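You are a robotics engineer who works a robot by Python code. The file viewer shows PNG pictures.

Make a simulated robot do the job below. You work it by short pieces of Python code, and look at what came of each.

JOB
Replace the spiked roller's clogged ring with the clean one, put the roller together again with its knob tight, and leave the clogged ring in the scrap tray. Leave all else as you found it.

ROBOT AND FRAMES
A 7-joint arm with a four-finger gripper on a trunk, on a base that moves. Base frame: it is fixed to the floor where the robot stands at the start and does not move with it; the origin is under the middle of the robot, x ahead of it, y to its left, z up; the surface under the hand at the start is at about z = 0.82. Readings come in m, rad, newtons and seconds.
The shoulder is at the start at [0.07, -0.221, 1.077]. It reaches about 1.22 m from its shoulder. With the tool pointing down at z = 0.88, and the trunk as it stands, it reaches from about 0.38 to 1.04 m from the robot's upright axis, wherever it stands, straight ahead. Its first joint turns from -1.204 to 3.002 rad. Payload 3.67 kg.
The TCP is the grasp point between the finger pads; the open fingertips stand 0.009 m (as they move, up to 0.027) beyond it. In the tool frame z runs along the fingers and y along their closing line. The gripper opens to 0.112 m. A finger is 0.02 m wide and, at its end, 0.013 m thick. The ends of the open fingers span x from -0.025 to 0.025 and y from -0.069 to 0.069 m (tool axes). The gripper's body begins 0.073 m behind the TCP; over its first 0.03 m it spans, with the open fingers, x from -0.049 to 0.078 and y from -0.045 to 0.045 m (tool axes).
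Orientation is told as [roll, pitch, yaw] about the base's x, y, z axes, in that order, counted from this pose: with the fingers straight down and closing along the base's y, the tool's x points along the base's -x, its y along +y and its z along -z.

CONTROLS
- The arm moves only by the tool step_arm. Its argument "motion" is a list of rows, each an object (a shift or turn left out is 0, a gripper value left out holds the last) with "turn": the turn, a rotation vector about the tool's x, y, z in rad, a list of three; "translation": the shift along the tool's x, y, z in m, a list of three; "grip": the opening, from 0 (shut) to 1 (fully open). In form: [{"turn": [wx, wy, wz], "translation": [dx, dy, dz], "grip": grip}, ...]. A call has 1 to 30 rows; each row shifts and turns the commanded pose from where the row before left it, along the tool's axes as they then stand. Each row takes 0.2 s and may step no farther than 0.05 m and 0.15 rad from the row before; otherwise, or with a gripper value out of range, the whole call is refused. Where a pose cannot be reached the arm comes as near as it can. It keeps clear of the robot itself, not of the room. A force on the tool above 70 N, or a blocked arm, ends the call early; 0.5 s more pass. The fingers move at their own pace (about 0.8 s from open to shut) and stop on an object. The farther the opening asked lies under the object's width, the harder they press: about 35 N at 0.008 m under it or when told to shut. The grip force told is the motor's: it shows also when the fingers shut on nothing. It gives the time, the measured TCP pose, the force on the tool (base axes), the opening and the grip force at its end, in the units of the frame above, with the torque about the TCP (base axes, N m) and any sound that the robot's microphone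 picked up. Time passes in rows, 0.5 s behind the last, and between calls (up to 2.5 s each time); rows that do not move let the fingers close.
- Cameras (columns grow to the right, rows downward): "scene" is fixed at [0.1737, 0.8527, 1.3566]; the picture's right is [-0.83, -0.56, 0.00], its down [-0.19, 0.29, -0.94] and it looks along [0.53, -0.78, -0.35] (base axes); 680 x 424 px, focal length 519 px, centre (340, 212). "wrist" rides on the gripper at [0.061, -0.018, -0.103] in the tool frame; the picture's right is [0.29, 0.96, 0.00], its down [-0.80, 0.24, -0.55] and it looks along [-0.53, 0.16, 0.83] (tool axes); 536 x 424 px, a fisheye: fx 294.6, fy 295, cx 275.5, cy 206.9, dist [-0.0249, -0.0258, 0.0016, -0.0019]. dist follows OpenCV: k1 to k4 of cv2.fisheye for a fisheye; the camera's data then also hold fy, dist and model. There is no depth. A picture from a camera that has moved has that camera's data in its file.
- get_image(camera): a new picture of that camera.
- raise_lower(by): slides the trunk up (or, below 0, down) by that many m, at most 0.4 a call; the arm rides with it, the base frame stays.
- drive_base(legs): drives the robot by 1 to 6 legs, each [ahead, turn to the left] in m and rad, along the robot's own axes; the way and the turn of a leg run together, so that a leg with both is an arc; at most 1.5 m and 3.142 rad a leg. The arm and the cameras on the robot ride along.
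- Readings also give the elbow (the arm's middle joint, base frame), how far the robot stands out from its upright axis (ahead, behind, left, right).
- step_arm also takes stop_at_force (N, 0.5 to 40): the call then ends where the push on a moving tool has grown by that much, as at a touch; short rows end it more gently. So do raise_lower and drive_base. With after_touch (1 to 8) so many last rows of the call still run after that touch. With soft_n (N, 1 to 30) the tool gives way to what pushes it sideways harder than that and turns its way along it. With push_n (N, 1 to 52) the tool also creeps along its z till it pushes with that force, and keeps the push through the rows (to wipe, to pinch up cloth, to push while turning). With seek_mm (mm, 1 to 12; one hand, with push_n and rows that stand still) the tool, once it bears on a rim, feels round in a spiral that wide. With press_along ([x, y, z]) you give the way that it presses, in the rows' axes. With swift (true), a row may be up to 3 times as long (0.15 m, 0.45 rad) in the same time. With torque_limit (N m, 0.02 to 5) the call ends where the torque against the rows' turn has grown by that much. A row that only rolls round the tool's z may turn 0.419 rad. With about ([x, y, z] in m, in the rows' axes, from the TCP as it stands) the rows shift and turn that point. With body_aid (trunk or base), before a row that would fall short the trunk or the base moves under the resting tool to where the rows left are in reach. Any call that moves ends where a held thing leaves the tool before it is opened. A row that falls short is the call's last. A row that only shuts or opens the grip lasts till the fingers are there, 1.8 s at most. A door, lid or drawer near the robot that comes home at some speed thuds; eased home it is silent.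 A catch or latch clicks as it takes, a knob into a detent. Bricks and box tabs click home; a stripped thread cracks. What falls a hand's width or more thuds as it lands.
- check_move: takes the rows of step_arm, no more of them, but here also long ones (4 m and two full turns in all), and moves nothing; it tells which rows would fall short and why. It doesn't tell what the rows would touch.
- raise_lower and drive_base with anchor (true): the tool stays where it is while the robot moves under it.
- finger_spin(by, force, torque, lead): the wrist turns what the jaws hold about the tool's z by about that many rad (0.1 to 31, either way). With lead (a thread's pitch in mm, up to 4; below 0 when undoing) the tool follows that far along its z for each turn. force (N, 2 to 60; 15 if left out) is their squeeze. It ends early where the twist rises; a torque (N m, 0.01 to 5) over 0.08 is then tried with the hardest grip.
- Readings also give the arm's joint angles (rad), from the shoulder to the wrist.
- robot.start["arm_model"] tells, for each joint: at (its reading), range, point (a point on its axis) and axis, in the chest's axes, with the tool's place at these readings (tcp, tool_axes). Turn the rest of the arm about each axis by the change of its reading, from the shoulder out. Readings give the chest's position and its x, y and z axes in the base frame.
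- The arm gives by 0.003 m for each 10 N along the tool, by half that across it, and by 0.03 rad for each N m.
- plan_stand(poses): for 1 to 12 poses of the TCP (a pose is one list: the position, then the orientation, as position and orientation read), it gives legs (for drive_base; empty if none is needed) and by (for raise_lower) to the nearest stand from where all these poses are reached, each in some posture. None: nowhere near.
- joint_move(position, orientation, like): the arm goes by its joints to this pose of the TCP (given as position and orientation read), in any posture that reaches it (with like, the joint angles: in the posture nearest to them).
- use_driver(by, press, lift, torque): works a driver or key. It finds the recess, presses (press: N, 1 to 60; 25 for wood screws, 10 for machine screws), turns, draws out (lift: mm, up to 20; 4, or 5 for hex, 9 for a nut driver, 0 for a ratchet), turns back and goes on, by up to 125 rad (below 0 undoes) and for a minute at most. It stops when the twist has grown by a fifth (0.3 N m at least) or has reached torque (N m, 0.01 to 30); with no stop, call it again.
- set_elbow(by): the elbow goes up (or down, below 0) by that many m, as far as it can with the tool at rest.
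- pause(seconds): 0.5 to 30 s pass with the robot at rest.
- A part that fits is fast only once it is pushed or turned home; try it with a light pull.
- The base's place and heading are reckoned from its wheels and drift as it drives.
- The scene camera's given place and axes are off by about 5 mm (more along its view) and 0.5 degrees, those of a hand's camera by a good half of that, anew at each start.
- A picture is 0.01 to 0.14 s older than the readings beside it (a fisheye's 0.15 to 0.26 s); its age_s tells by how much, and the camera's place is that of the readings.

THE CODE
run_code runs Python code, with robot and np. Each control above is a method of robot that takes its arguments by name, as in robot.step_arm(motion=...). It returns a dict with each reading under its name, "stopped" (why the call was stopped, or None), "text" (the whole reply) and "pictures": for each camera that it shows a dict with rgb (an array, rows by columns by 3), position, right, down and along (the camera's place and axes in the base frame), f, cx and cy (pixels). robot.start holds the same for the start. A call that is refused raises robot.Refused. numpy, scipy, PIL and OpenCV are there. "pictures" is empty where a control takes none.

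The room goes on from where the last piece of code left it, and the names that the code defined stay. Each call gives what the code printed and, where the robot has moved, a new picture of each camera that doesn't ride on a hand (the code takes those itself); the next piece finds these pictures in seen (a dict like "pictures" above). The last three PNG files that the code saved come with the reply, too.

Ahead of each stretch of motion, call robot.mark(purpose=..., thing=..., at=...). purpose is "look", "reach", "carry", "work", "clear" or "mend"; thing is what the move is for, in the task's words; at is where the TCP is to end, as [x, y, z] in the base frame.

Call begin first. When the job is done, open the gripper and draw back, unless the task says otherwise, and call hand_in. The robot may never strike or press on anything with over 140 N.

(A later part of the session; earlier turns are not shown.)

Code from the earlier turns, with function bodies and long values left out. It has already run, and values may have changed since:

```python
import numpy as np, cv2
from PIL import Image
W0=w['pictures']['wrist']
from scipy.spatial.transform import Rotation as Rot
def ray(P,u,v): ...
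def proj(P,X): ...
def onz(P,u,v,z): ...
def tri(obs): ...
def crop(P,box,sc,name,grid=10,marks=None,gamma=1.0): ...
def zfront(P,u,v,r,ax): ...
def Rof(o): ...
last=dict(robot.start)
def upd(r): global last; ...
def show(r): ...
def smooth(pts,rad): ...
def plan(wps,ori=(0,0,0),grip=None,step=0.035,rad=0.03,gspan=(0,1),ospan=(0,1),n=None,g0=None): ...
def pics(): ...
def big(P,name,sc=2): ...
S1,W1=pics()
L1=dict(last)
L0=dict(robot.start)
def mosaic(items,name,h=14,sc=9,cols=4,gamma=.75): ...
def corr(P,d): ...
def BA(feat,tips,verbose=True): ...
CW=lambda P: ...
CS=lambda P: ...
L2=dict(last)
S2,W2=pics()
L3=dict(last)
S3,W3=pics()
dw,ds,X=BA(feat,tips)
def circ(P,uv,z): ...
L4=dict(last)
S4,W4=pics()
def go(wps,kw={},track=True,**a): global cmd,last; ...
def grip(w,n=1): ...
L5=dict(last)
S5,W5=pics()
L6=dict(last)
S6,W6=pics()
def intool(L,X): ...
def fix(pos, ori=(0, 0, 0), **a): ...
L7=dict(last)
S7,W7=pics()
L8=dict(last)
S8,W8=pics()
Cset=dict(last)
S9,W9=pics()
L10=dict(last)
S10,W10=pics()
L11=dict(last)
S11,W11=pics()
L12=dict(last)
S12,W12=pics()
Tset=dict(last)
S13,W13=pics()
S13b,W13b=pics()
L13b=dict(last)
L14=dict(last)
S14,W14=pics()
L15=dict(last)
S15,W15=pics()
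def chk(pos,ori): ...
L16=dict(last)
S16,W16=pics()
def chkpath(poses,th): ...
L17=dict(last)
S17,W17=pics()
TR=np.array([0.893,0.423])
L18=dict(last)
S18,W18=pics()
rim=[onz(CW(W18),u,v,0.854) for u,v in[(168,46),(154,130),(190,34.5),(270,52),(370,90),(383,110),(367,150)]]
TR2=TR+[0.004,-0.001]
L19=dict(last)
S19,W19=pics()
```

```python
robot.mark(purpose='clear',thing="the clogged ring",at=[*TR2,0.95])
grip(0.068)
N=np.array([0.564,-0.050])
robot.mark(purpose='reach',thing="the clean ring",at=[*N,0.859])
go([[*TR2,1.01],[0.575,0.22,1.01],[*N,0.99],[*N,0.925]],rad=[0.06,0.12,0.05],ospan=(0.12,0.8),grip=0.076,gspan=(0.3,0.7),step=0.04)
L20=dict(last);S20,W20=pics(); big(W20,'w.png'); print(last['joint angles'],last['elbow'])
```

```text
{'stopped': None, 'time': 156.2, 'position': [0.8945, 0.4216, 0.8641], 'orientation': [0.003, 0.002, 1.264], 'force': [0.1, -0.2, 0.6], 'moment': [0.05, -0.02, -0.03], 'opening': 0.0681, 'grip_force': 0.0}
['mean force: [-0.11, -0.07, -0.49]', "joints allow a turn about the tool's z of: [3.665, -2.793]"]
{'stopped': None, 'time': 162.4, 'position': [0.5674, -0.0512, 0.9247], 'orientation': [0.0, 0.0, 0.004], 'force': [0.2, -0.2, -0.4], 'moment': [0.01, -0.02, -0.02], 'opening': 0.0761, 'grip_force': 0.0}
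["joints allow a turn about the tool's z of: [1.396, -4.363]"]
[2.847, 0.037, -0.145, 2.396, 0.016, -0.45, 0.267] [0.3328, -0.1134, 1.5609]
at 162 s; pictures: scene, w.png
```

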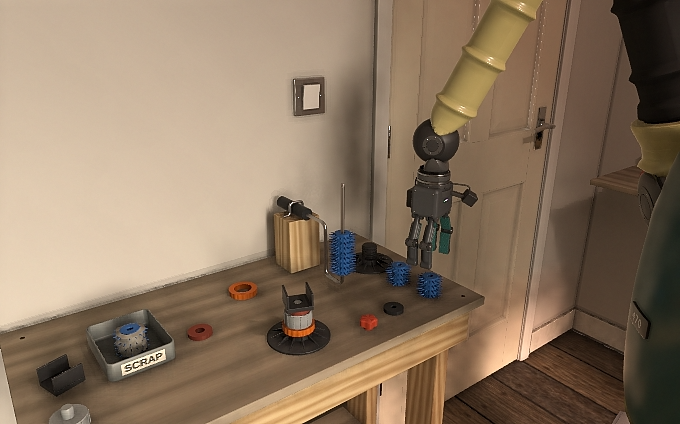

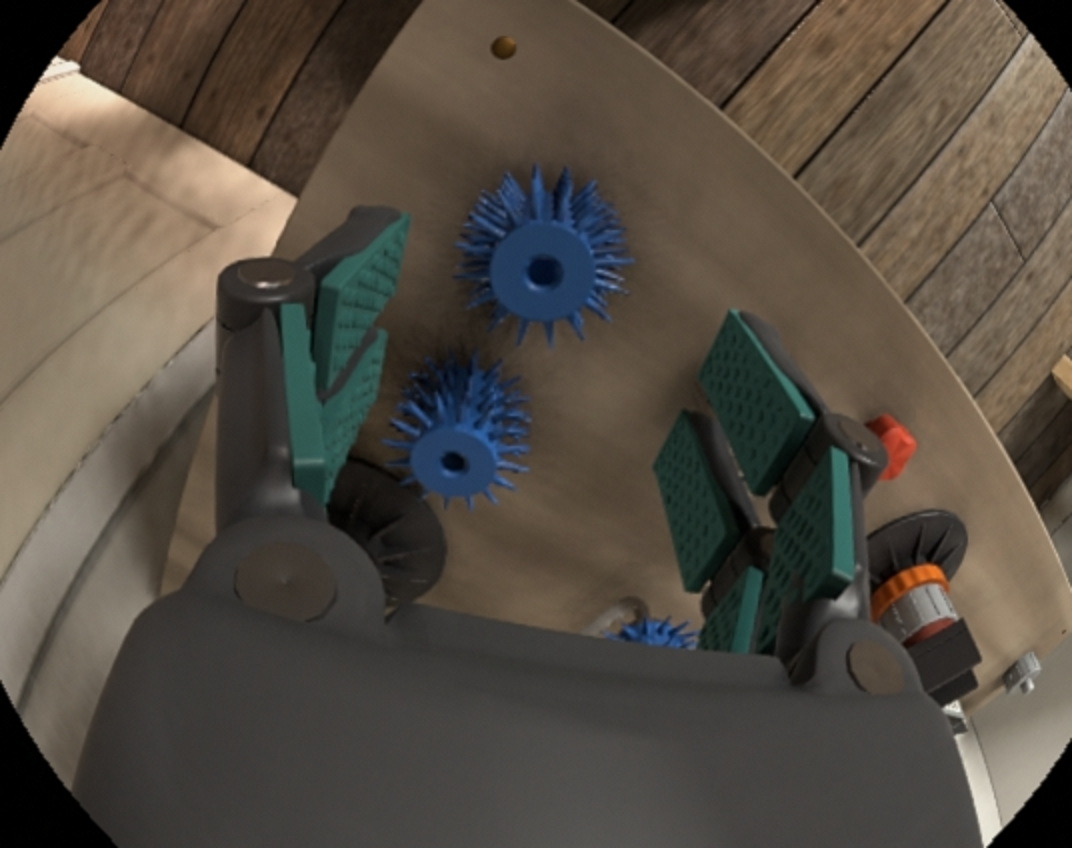

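```python
from scipy.ndimage import map_coordinates, gaussian_filter
def topview(P,c,z,half=0.032,res=0.0001,circles=(),gamma=.65):
    n=int(half/res); g=np.arange(-n,n)*res
    XX,YY=np.meshgrid(g,g,indexing='ij')   # rows: +x down, columns: +y right
    uv=proj(P,np.c_[c[0]+XX.ravel(),c[1]+YY.ravel(),np.full(XX.size,z)]).astype(np.float32)
    im=cv2.remap((255*(P['rgb']/255.)**gamma).astype(np.uint8),uv[:,0].reshape(XX.shape),uv[:,1].reshape(XX.shape),cv2.INTER_CUBIC)
    for (x,y,r) in circles:
        for a in np.arange(0,6.28,0.2): cv2.circle(im,(int(round(n+(y-c[1]+r*np.sin(a))/res)),int(round(n+(x-c[0]+r*np.cos(a))/res))),1,(255,255,0),-1)
    return im
def fitc(P,c,z,r,span=0.003,arc=(0,360)):
    img=gaussian_filter(P['rgb'].astype(float),(0.6,0.6,0)); a=np.radians(np.linspace(*arc,72,endpoint=False))
    def score(x,y,r):
        v=[]
        for rr in(r-0.0005,r+0.0005):
            uv=proj(P,np.c_[x+rr*np.cos(a),y+rr*np.sin(a),np.full(len(a),z)])
            v.append(np.stack([map_coordinates(img[...,k],[uv[:,1],uv[:,0]],order=1) for k in range(3)],1))
        return np.sqrt(np.linalg.norm(v[0]-v[1],axis=1)).mean()
    best=max((score(c[0]+dx,c[1]+dy,r),c[0]+dx,c[1]+dy) for dx in np.arange(-span,span+1e-6,.0005) for dy in np.arange(-span,span+1e-6,.0005))
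    from scipy.optimize import minimize
    s=minimize(lambda q:-score(*(q/1000)),np.array([best[1],best[2],r])*1000,method='Nelder-Mead',options=dict(xatol=.01,fatol=1e-4,initial_simplex=np.array([best[1],best[2],r])*1000+np.r_[np.zeros((1,3)),np.eye(3)*.3]))
    return s.x/1000
ZT=0.8645
c=onz(CW(W20),271.3,136.5,ZT); f=fitc(CW(W20),c,ZT,0.0155); print(c,f,intool(L20,[f[0],f[1],ZT]))
c2=onz(CW(W20),226.3,231.5,ZT); f2=fitc(CW(W20),c2,ZT,0.0155); print(f2)
fh=fitc(CW(W12),[0.7146,0.0504],L12['position'][2]+0.006,0.0155); print('held',fh,intool(L12,[fh[0],fh[1],L12['position'][2]+0.006]))
print('h3',onz(CW(W20),251.5,23.3,0.8203),X['h3'])
Image.fromarray(np.hstack([topview(CW(W20),f,ZT,circles=[f]),topview(CW(W12),fh,L12['position'][2]+0.006,circles=[fh])])).save('a.png')
```

```text
[ 0.56299913 -0.05170773  0.8645    ] [ 0.56320872 -0.05193045  0.01555902] [ 0.0042 -0.0007  0.0602]
[ 0.64193512 -0.06205729  0.01574606]
held [0.71473529 0.05053039 0.0154818 ] [-0.0011  0.0011 -0.006 ]
h3 [ 0.50080324 -0.08563553  0.8203    ] [ 0.50343891 -0.08369686  0.82026146]
at 162 s; pictures: a.png
```

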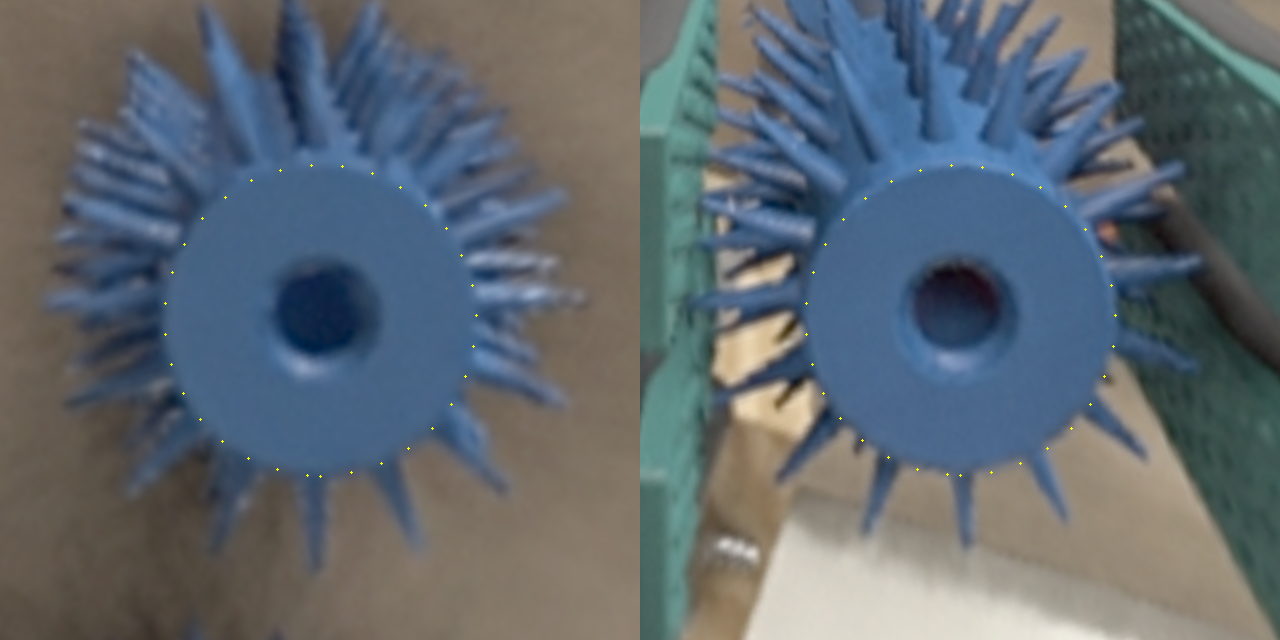

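```python
N=np.array([0.5623,-0.0530])
robot.mark(purpose='reach',thing="the clean ring",at=[*N,0.861])
go([[*N,0.895],[*N,0.861]],track=False,step=0.018,grip=0.068,rad=0.01)
L21=dict(last);S21,W21=pics()
f=fitc(CW(W21),[0.5632,-0.0519],ZT,0.0155); print(f,intool(L21,[f[0],f[1],ZT]))
Image.fromarray(topview(CW(W21),f,ZT,half=.045,circles=[f])).save('a.png')
```

```text
{'stopped': None, 'time': 163.8, 'position': [0.5618, -0.0513, 0.8617], 'orientation': [0.0, 0.005, -0.004], 'force': [-0.3, 0.2, -0.6], 'moment': [0.0, 0.02, 0.01], 'opening': 0.0677, 'grip_force': 0.0}
["joints allow a turn about the tool's z of: [1.92, -4.538]"]
[ 0.56227802 -0.05401888  0.01535978] [-0.0005 -0.0027 -0.0028]
at 164 s; pictures: scene, a.png
```

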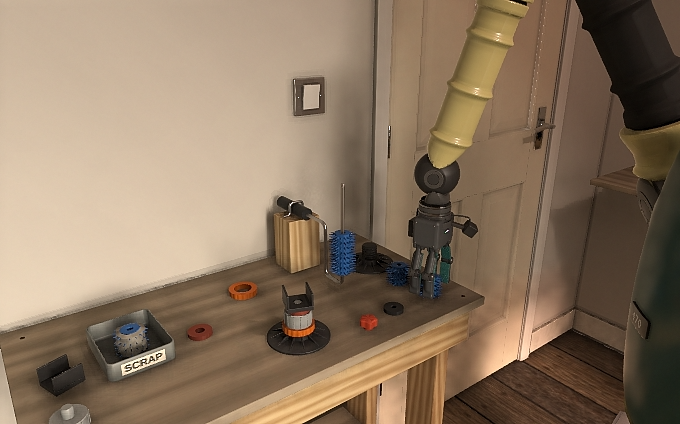

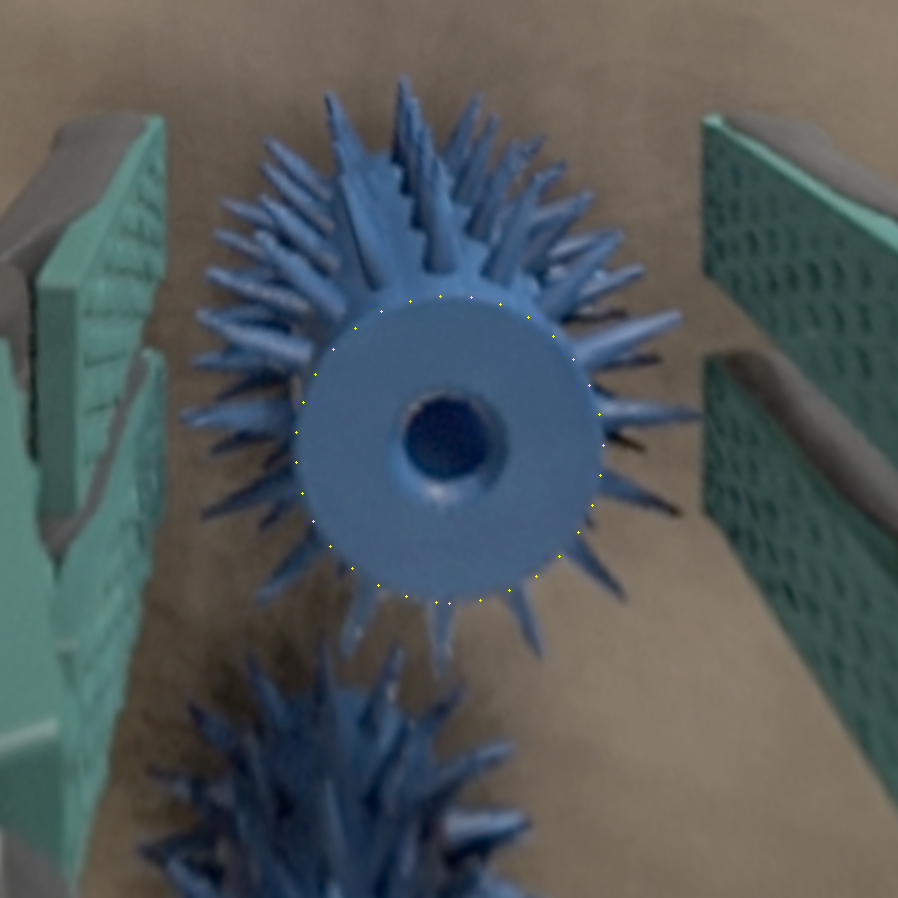

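```python
N=np.array([0.5620,-0.0565])
go([[*N,0.861]],grip=0.061,n=2)
grip(0.046)
L22=dict(last);S22,W22=pics()
f=fitc(CW(W22),[0.5625,-0.054],ZT,0.0155); print(f,intool(L22,[f[0],f[1],ZT]))
Image.fromarray(topview(CW(W22),f,ZT,half=.045,circles=[f])).save('a.png')
```

```text
{'stopped': None, 'time': 164.7, 'position': [0.5614, -0.0554, 0.861], 'orientation': [-0.008, -0.002, -0.004], 'force': [-0.1, -0.1, -0.4], 'moment': [0.03, 0.01, 0.02], 'opening': 0.0605, 'grip_force': 0.1}
["joints allow a turn about the tool's z of: [1.92, -4.538]"]
{'stopped': None, 'time': 165.4, 'position': [0.5617, -0.0557, 0.8609], 'orientation': [-0.008, -0.002, -0.004], 'force': [0.8, 0.2, 1.0], 'moment': [0.02, 0.02, -0.01], 'opening': 0.0521, 'grip_force': 20.8}
['mean force: [-0.13, -0.14, 0.16]', "joints allow a turn about the tool's z of: [1.92, -4.538]"]
[ 0.56041461 -0.05647011  0.01541663] [ 0.0013 -0.0008 -0.0036]
at 165 s; pictures: scene, a.png
```

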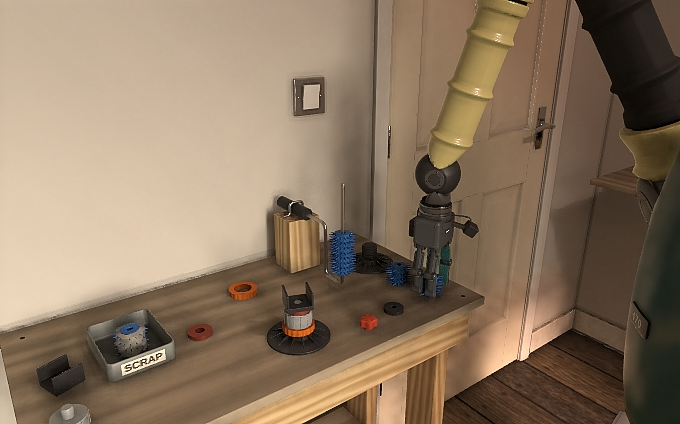

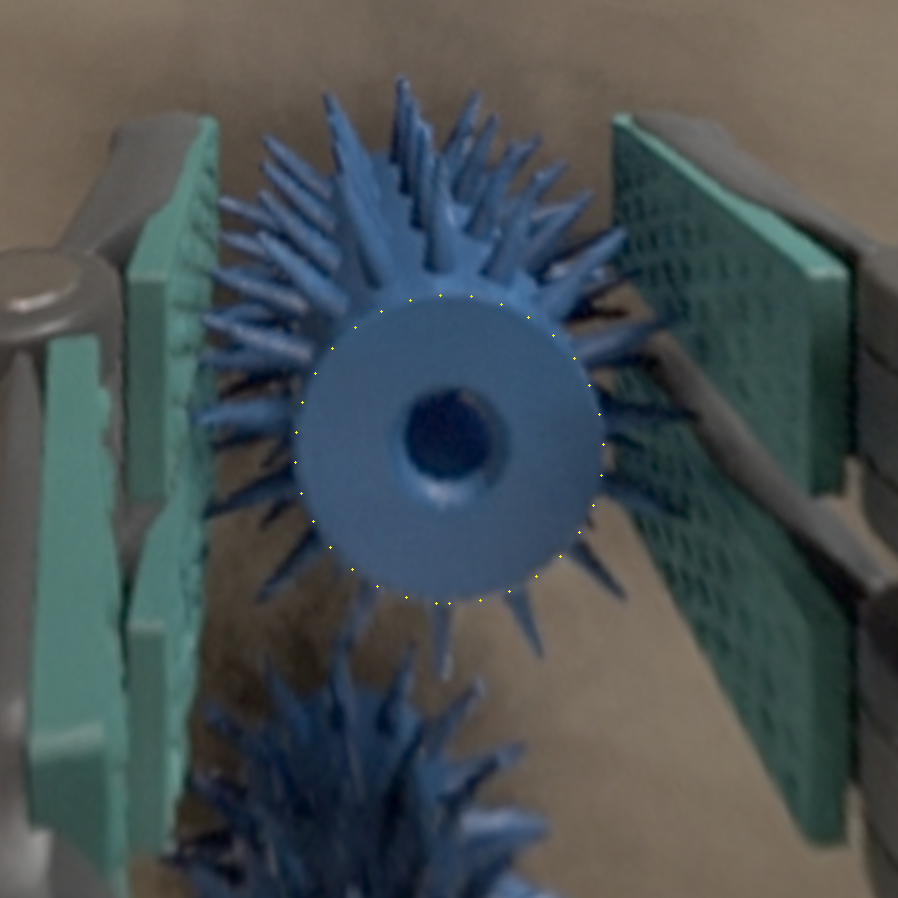

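```python
crop(W22,(170,95,400,280),5,'a.png',gamma=.6); crop(W13,(170,95,400,280),5,'b.png',gamma=.6)
print(W22['age_s'])
S22b,W22b=pics()
f=fitc(CW(W22b),[0.5625,-0.054],ZT,0.0155); print(f,intool(L22,[f[0],f[1],ZT]),W22b['position'],W22['position'])
for W,L in((W22,L22),(W21,L21),(W12,L12),(W13,Tset),(W1,L1),(W16,L16)):
    Rt=Rof(L['orientation']);print(intool(L,W['position']),(Rt.T@np.array(W['along'])).round(4),(Rt.T@np.array(W['right'])).round(4))
```

```text
0.172
[ 0.56041921 -0.05645472  0.01542713] [ 0.0013 -0.0008 -0.0036] [ 0.5003 -0.074   0.9639] [ 0.5003 -0.074   0.9639]
[ 0.0611 -0.0194 -0.103 ] [-0.5303  0.1614  0.8323] [ 2.901e-01  9.570e-01 -6.000e-04]
[ 0.0604 -0.0198 -0.1032] [-0.5317  0.1608  0.8316] [ 2.892e-01  9.573e-01 -2.000e-04]
[ 0.0598 -0.0182 -0.1041] [-0.5305  0.161   0.8322] [ 2.897e-01  9.570e-01 -6.000e-04]
[ 0.0599 -0.0185 -0.1048] [-0.5303  0.1595  0.8326] [ 2.872e-01  9.579e-01 -5.000e-04]
[ 0.0606 -0.0185 -0.1033] [-0.5316  0.1577  0.8322] [0.2859 0.9582 0.0012]
[ 0.0607 -0.0189 -0.103 ] [-0.5316  0.1585  0.832 ] [0.2892 0.9573 0.0025]
at 165 s; pictures: a.png, b.png
```

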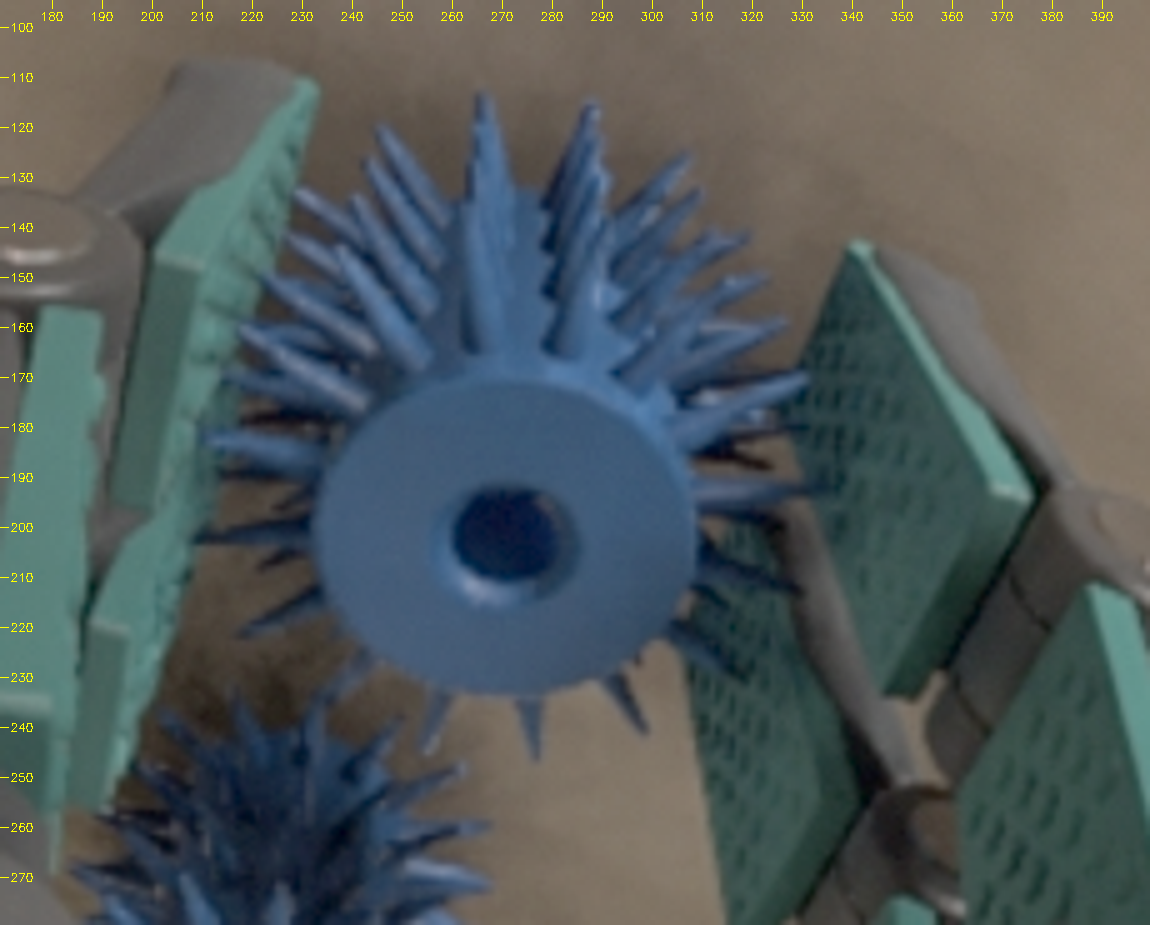

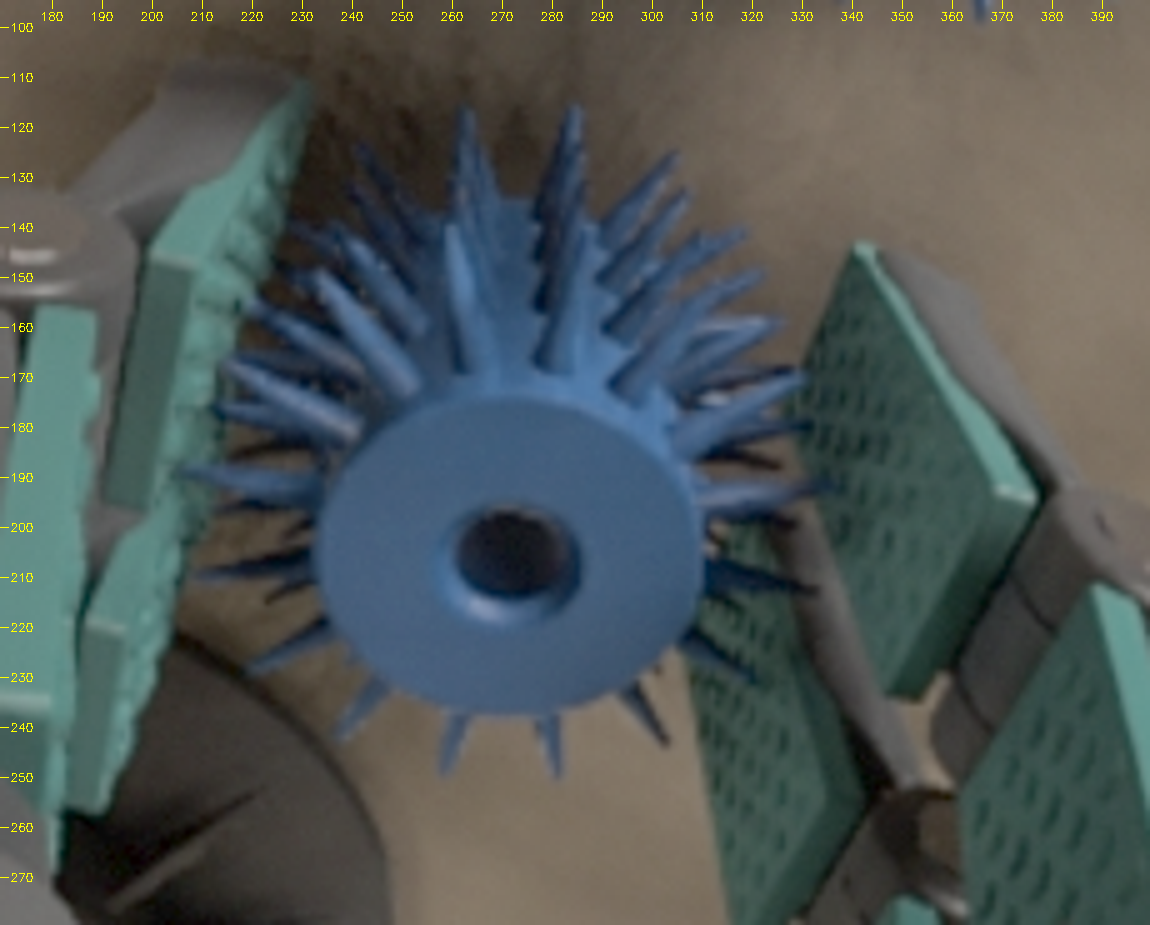

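```python
pairs=[(W0,L0),(W1,L1),(W2,L2),(W3,L3),(W4,L4),(W5,L5),(W6,L6),(W7,L7),(W8,L8),(W9,Cset),(W10,L10),(W11,L11),(W12,L12),(W13,Tset),(W14,L14),(W15,L15),(W16,L16),(W17,L17),(W18,L18),(W19,L19),(W20,L20),(W21,L21),(W22,L22)]
pcs=np.array([Rof(L['orientation']).T@(np.array(W['position'])-L['position']) for W,L in pairs]); pc=pcs.mean(0); print(pc,pcs.std(0))
Rc=Rot.from_matrix([Rof(L['orientation']).T@np.c_[W['right'],W['down'],W['along']] for W,L in pairs]).mean().as_matrix()
def WF(P,L):
    Rt=Rof(L['orientation']);Q=dict(P);Q['position']=np.array(L['position'])+Rt@pc;Q['right'],Q['down'],Q['along']=(Rt@Rc).T
    return CW(Q)
def meas(P,L,z,r,c0=None,span=0.003,arc=(0,360)):
    Q=WF(P,L); f=fitc(Q,L['position'][:2] if c0 is None else c0,z,r,span,arc); return f,intool(L,[f[0],f[1],z])
print('top ring held',meas(W12,L12,L12['position'][2]+0.0058,.0155))
print('clogged held',meas(W16,L16,L16['position'][2]+0.003,.0155),meas(W15,L15,1.0015,.0155))
print('clean held',meas(W22,L22,ZT,.0155))
print('cap held',meas(W8,L8,L8['position'][2]-0.0195,.0198))
print('lower ring from W16',meas(W16,L16,0.9575,.0155))
print('pin',onz(WF(W17,L17),157.3,70.3,X['pin'][2])-X['pin'],'orange',onz(WF(W17,L17),86,144.3,X['orange'][2])-X['orange'])
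print('N',meas(W20,L20,ZT,.0155,span=.006)[0],meas(W21,L21,ZT,.0155,span=.004)[0],'old',meas(W13,Tset,ZT,.0155,c0=[.564,-.05],arc=(-100,100))[0],meas(W9,Cset,ZT,.0155,c0=[.564,-.05])[0])
print('T',meas(W20,L20,ZT,.0155,c0=[.642,-.062])[0],'old',meas(W13b,L13b,ZT,.0155)[0])
```

```text
[ 0.06047486 -0.01874378 -0.10376927] [0.00087202 0.00070375 0.00088109]
top ring held (array([0.71393473, 0.04978806, 0.0154462 ]), array([-0.0003,  0.0004, -0.0058]))
clogged held (array([0.71454892, 0.04830348, 0.01574278]), array([-0.0008,  0.0003, -0.003 ])) (array([0.71570226, 0.0480323 , 0.01609619]), array([-0.0011, -0.0001, -0.0028]))
clean held (array([ 0.5616039 , -0.05592691,  0.01553391]), array([ 0.0001, -0.0003, -0.0036]))
cap held (array([0.71420699, 0.05054687, 0.01971813]), array([-0.0011,  0.0003,  0.0195]))
lower ring from W16 (array([0.7150959 , 0.04907233, 0.01578482]), array([-0.0011,  0.0003,  0.1608]))
pin [ 0.00376927 -0.00387755  0.        ] orange [ 0.00256256 -0.00294463  0.        ]
N [ 0.56200399 -0.05359309  0.01539823] [ 0.56241646 -0.05298987  0.01542684] old [ 0.56225241 -0.05008538  0.01542848] [ 0.56415874 -0.04788832  0.01534322]
T [ 0.63991497 -0.06362791  0.01558441] old [ 0.64048153 -0.0588578   0.0154677 ]
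at 165 s; pictures: none, as the robot has not moved
```

```python
A=np.array([0.7152,0.0452])
robot.mark(purpose='carry',thing="the clean ring, onto the axle",at=[*A,0.9985])
go([[*N,1.122],[*A,1.122],[*A,1.113]],rad=[0.07,0.009])
L23=dict(last);S23,W23=pics()
print('held',meas(W23,L23,L23['position'][2]+0.0036,.0155))
f,t=meas(W23,L23,0.9575,.0155,span=.005);print('lower',f,t)
f16=meas(W16,L16,0.9575,.0155)[0]
Image.fromarray(np.hstack([topview(WF(W23,L23),f,.9575,circles=[f]),topview(WF(W16,L16),f16,.9575,circles=[f16])])).save('a.png')
crop(S23,(320,140,365,200),16,'b.png',grid=5); crop(S16,(320,140,365,200),16,'c.png',grid=5)
```

```text
{'stopped': None, 'time': 174.0, 'position': [0.7155, 0.0475, 1.1142], 'orientation': [-0.003, -0.004, -0.001], 'force': [0.2, 0.6, 0.3], 'moment': [0.0, 0.02, 0.01], 'opening': 0.0521, 'grip_force': 20.5}
["joints allow a turn about the tool's z of: [2.967, -4.363]"]
held (array([0.71541242, 0.04725453, 0.01545895]), array([ 0.0001, -0.0003, -0.0036]))
lower [0.71668251 0.04654195 0.01525482] [-0.0006 -0.0005  0.1567]
at 174 s; pictures: scene, a.png, b.png, c.png
```

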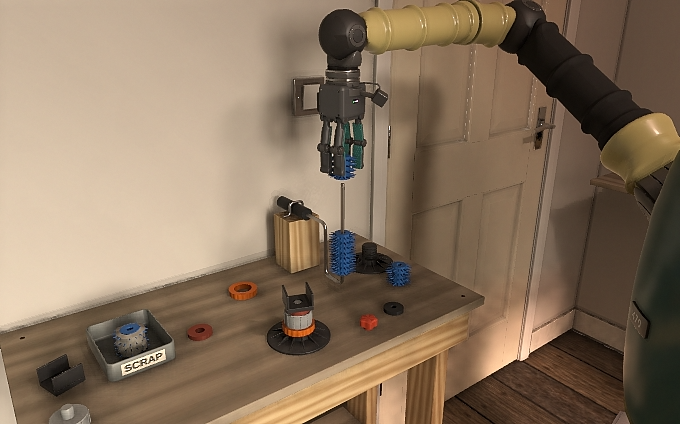

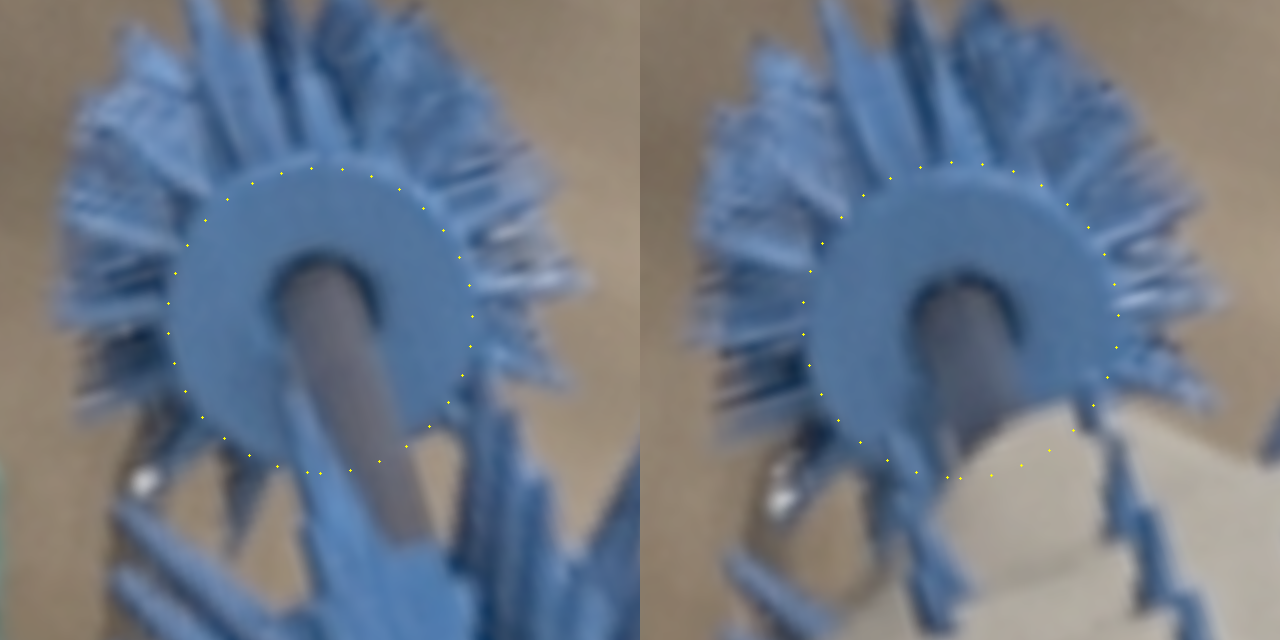

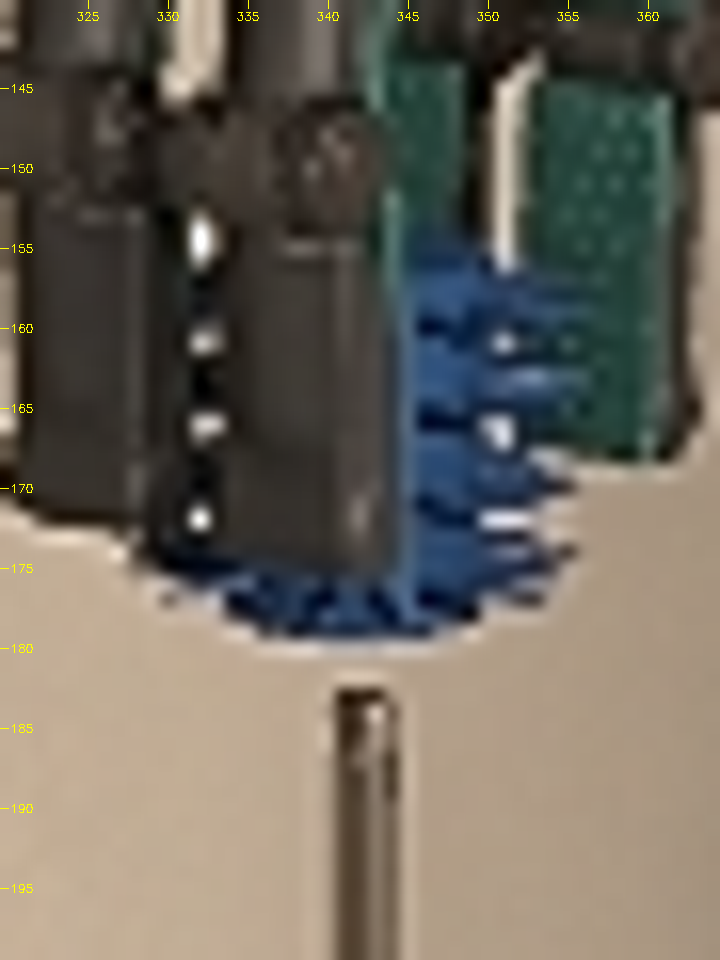

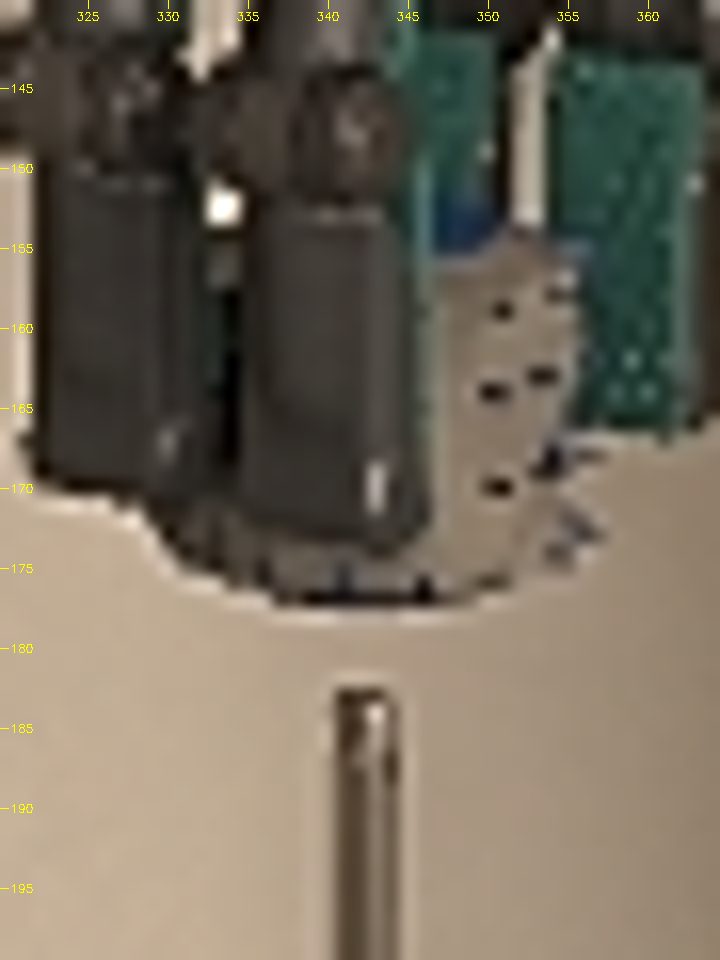

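```python
A2=A+[-0.0004,-0.0009]
r=go([[*A2,1.106],[*A2,0.994]],n=28,rad=0.003,kw=dict(stop_at_force=6))
L24=dict(last);S24,W24=pics()
print('held',meas(W24,L24,L24['position'][2]+0.0036,.0155))
crop(W24,(195,130,365,330),5,'a.png',gamma=.6); crop(S24,(300,140,390,290),6,'b.png')
```

```text
{'stopped': "stopped in row 27: the force on the tool changed by as much as was asked; the commanded pose now lies on the row's line, as far along as the tool got", 'time': 180.3, 'position': [0.7152, 0.0445, 0.9987], 'orientation': [-0.006, -0.005, -0.002], 'force': [0.8, -1.4, 2.3], 'moment': [-0.08, -0.05, 0.02], 'opening': 0.0521, 'grip_force': 20.5}
["joints allow a turn about the tool's z of: [2.967, -4.363]", "stopped in row 27: the force on the tool changed by as much as was asked; the commanded pose now lies on the row's line, as far along as the tool got"]
held (array([0.71504521, 0.04434523, 0.01544676]), array([ 0.0001, -0.0002, -0.0036]))
at 180 s; pictures: scene, a.png, b.png
```

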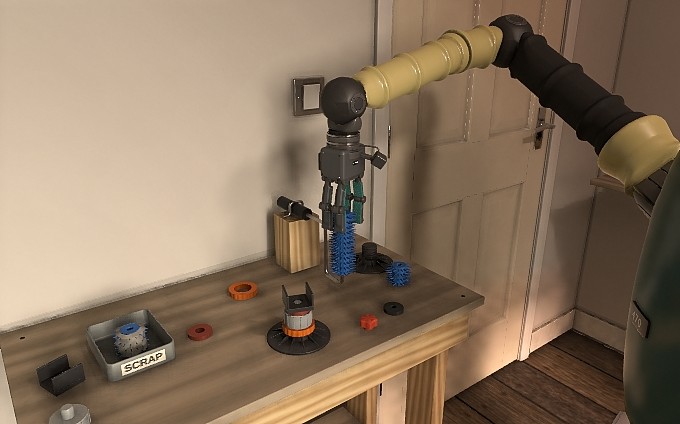

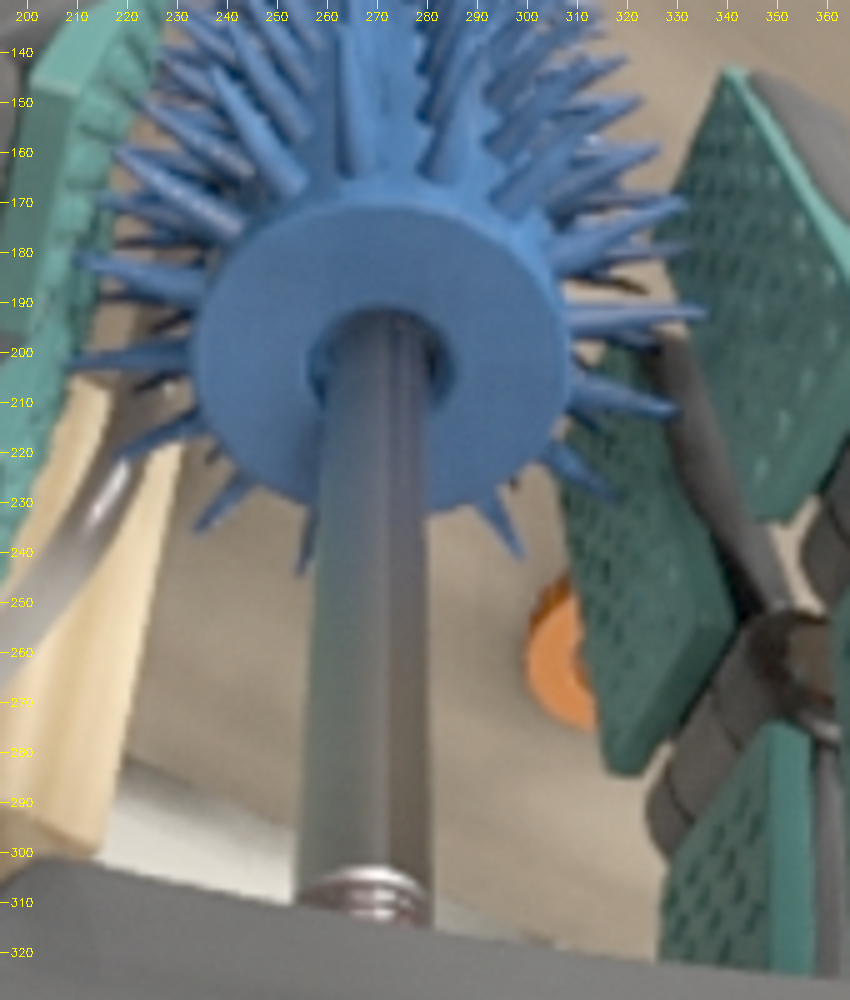

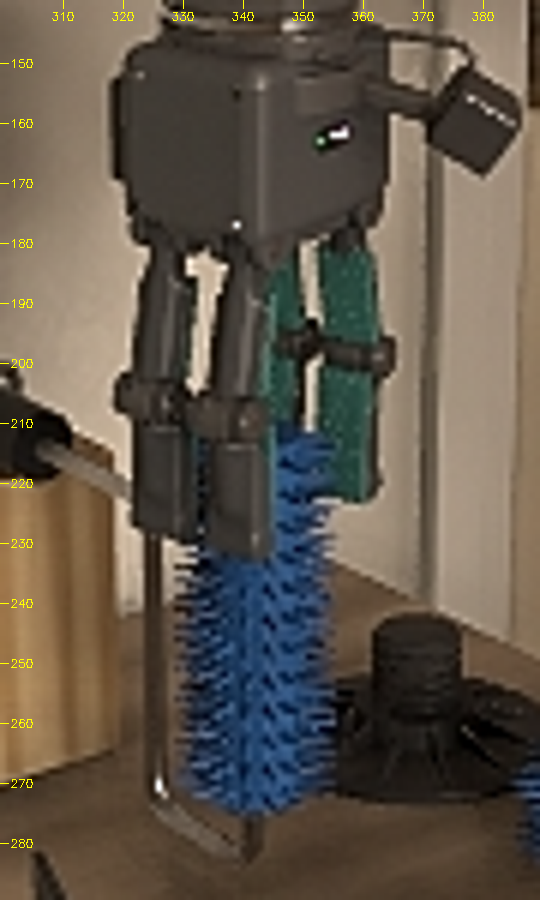

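```python
robot.mark(purpose='clear',thing="the clean ring",at=[0.715,0.045,1.10])
grip(0.074)
L24b=dict(last);S24b,W24b=pics()
T=np.array([0.6400,-0.0635])
robot.mark(purpose='reach',thing="the top blue ring",at=[*T,0.861])
p=last['position']
go([[p[0],p[1],1.115],[*T,1.115],[*T,0.905]],rad=[0.025,0.06])
L25=dict(last);S25,W25=pics()
f,t=meas(W25,L25,ZT,.0155,span=.005);print(f,t)
Image.fromarray(topview(WF(W25,L25),f,ZT,half=.045,circles=[f])).save('a.png')
```

```text
{'stopped': None, 'time': 181.1, 'position': [0.7135, 0.0443, 0.9983], 'orientation': [-0.004, -0.005, -0.002], 'force': [-0.3, -0.1, 0.5], 'moment': [0.0, 0.01, 0.01], 'opening': 0.0741, 'grip_force': 0.2}
['mean force: [0.17, -0.63, 0.72]', "joints allow a turn about the tool's z of: [2.967, -4.363]"]
{'stopped': None, 'time': 184.8, 'position': [0.6418, -0.0628, 0.9058], 'orientation': [0.003, 0.004, 0.0], 'force': [0.3, -0.3, 0.4], 'moment': [0.01, -0.01, -0.02], 'opening': 0.0741, 'grip_force': 0.1}
["joints allow a turn about the tool's z of: [1.571, -4.363]"]
[ 0.64128322 -0.06391603  0.01544764] [ 0.0004 -0.0012  0.0413]
at 185 s; pictures: scene, a.png
```

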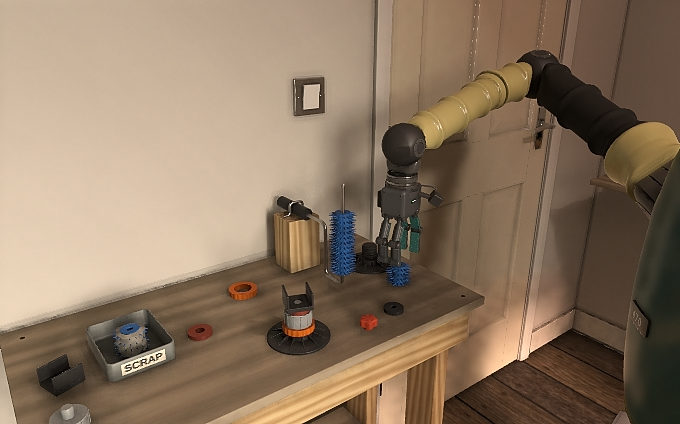

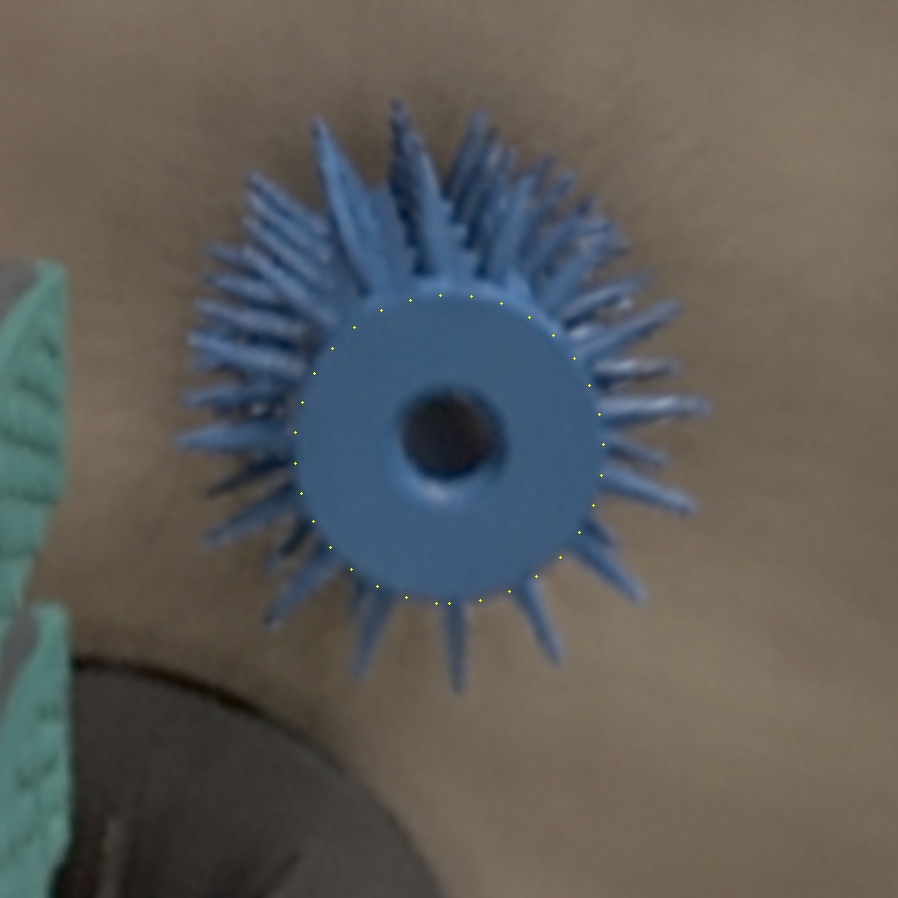

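```python
A3=np.array([p[0],p[1]+0.0002])
T2=T+[-0.0005,-0.0011]
go([[*T2,0.8605]],step=0.018,grip=0.064)
grip(0.046)
L26=dict(last);S26,W26=pics(); print('held',meas(W26,L26,ZT,.0155))
if 0.050<last['opening']<0.055:
    robot.mark(purpose='carry',thing="the top blue ring, onto the axle",at=[0.715,0.045,1.0425])
    go([[*T2,1.122],[*A3,1.122],[*A3,1.113]],rad=[0.055,0.009])
    L27=dict(last);S27,W27=pics()
    print('held',meas(W27,L27,L27['position'][2]+0.0036,.0155))
    f,t=meas(W27,L27,1.002,.0155,span=.005,arc=(70,290));print('lower',f,t)
    Image.fromarray(topview(WF(W27,L27),f,1.002,circles=[f])).save('a.png')
    crop(S27,(320,140,365,200),16,'b.png',grid=5)
```

```text
{'stopped': None, 'time': 186.3, 'position': [0.6394, -0.0645, 0.8612], 'orientation': [0.003, 0.007, -0.004], 'force': [0.3, 0.3, 0.7], 'moment': [0.0, -0.03, -0.01], 'opening': 0.0635, 'grip_force': 0.1}
["joints allow a turn about the tool's z of: [1.571, -4.363]"]
{'stopped': None, 'time': 187.3, 'position': [0.6395, -0.0645, 0.8612], 'orientation': [-0.002, 0.004, -0.001], 'force': [-0.6, 0.3, 1.6], 'moment': [0.05, 0.07, 0.04], 'opening': 0.0526, 'grip_force': 20.8}
['mean force: [0.06, 0.21, 0.43]', "joints allow a turn about the tool's z of: [1.571, -4.363]"]
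held (array([ 0.63945854, -0.06428189,  0.01551692]), array([ 0.0001,  0.0002, -0.0033]))
{'stopped': None, 'time': 190.8, 'position': [0.7156, 0.0442, 1.1135], 'orientation': [0.001, 0.002, -0.001], 'force': [-0.3, 0.7, 0.1], 'moment': [0.01, 0.03, 0.0], 'opening': 0.0526, 'grip_force': 20.8}
["joints allow a turn about the tool's z of: [2.967, -4.363]"]
held (array([0.71566647, 0.04450155, 0.01544162]), array([-0.0001,  0.0003, -0.0036]))
lower [0.71440733 0.04531031 0.01571898] [0.001  0.001  0.1115]
at 191 s; pictures: scene, a.png, b.png
```

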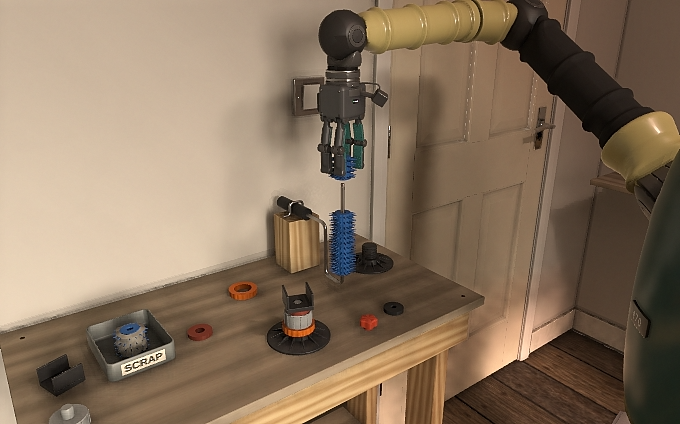

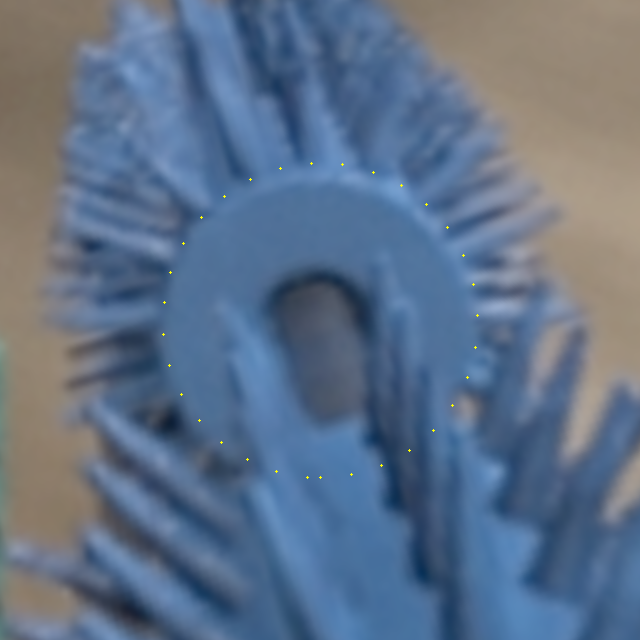

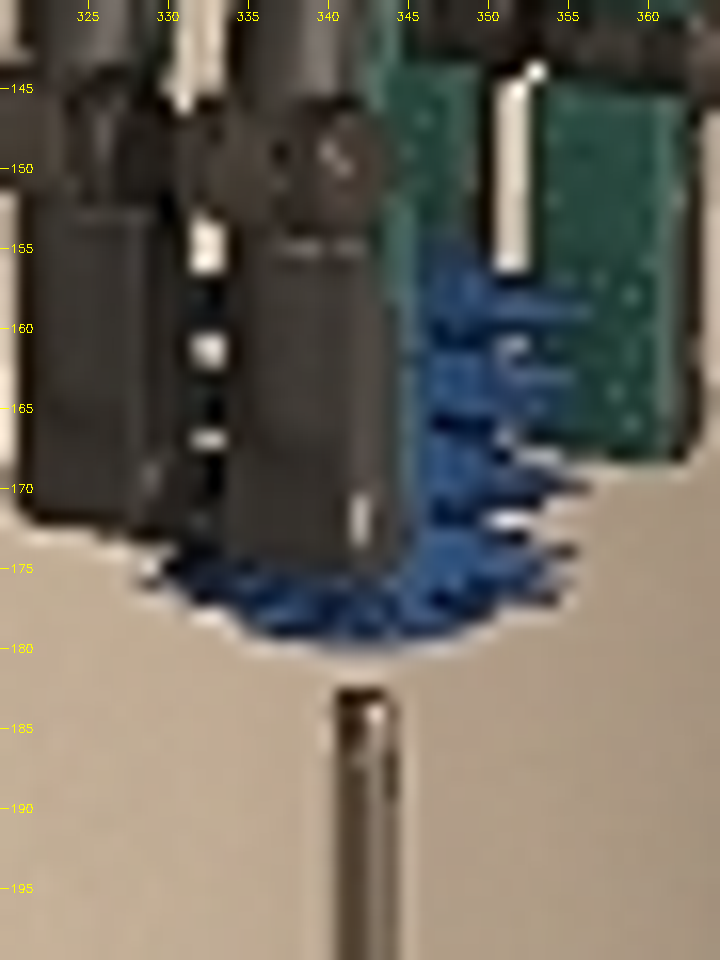

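```python
A4=A3+[-0.0005,0.0005]
r=go([[*A4,1.106],[*A4,1.038]],n=19,rad=0.003,kw=dict(stop_at_force=6))
L28=dict(last);S28,W28=pics()
print('held',meas(W28,L28,L28['position'][2]+0.0036,.0155))
crop(W28,(195,130,365,280),6,'a.png',gamma=.6); crop(S28,(300,140,390,290),6,'b.png')
```

```text
{'stopped': "stopped in row 6: the force on the tool changed by as much as was asked; the commanded pose now lies on the row's line, as far along as the tool got", 'time': 192.5, 'position': [0.7143, 0.0461, 1.1002], 'orientation': [-0.001, 0.002, -0.001], 'force': [-0.5, -2.2, -0.5], 'moment': [-0.07, 0.04, -0.01], 'opening': 0.0526, 'grip_force': 20.4}
["joints allow a turn about the tool's z of: [2.967, -4.363]", "stopped in row 6: the force on the tool changed by as much as was asked; the commanded pose now lies on the row's line, as far along as the tool got"]
held (array([0.71436168, 0.04641635, 0.01542187]), array([-0.0001,  0.0003, -0.0036]))
at 193 s; pictures: scene, a.png, b.png
```

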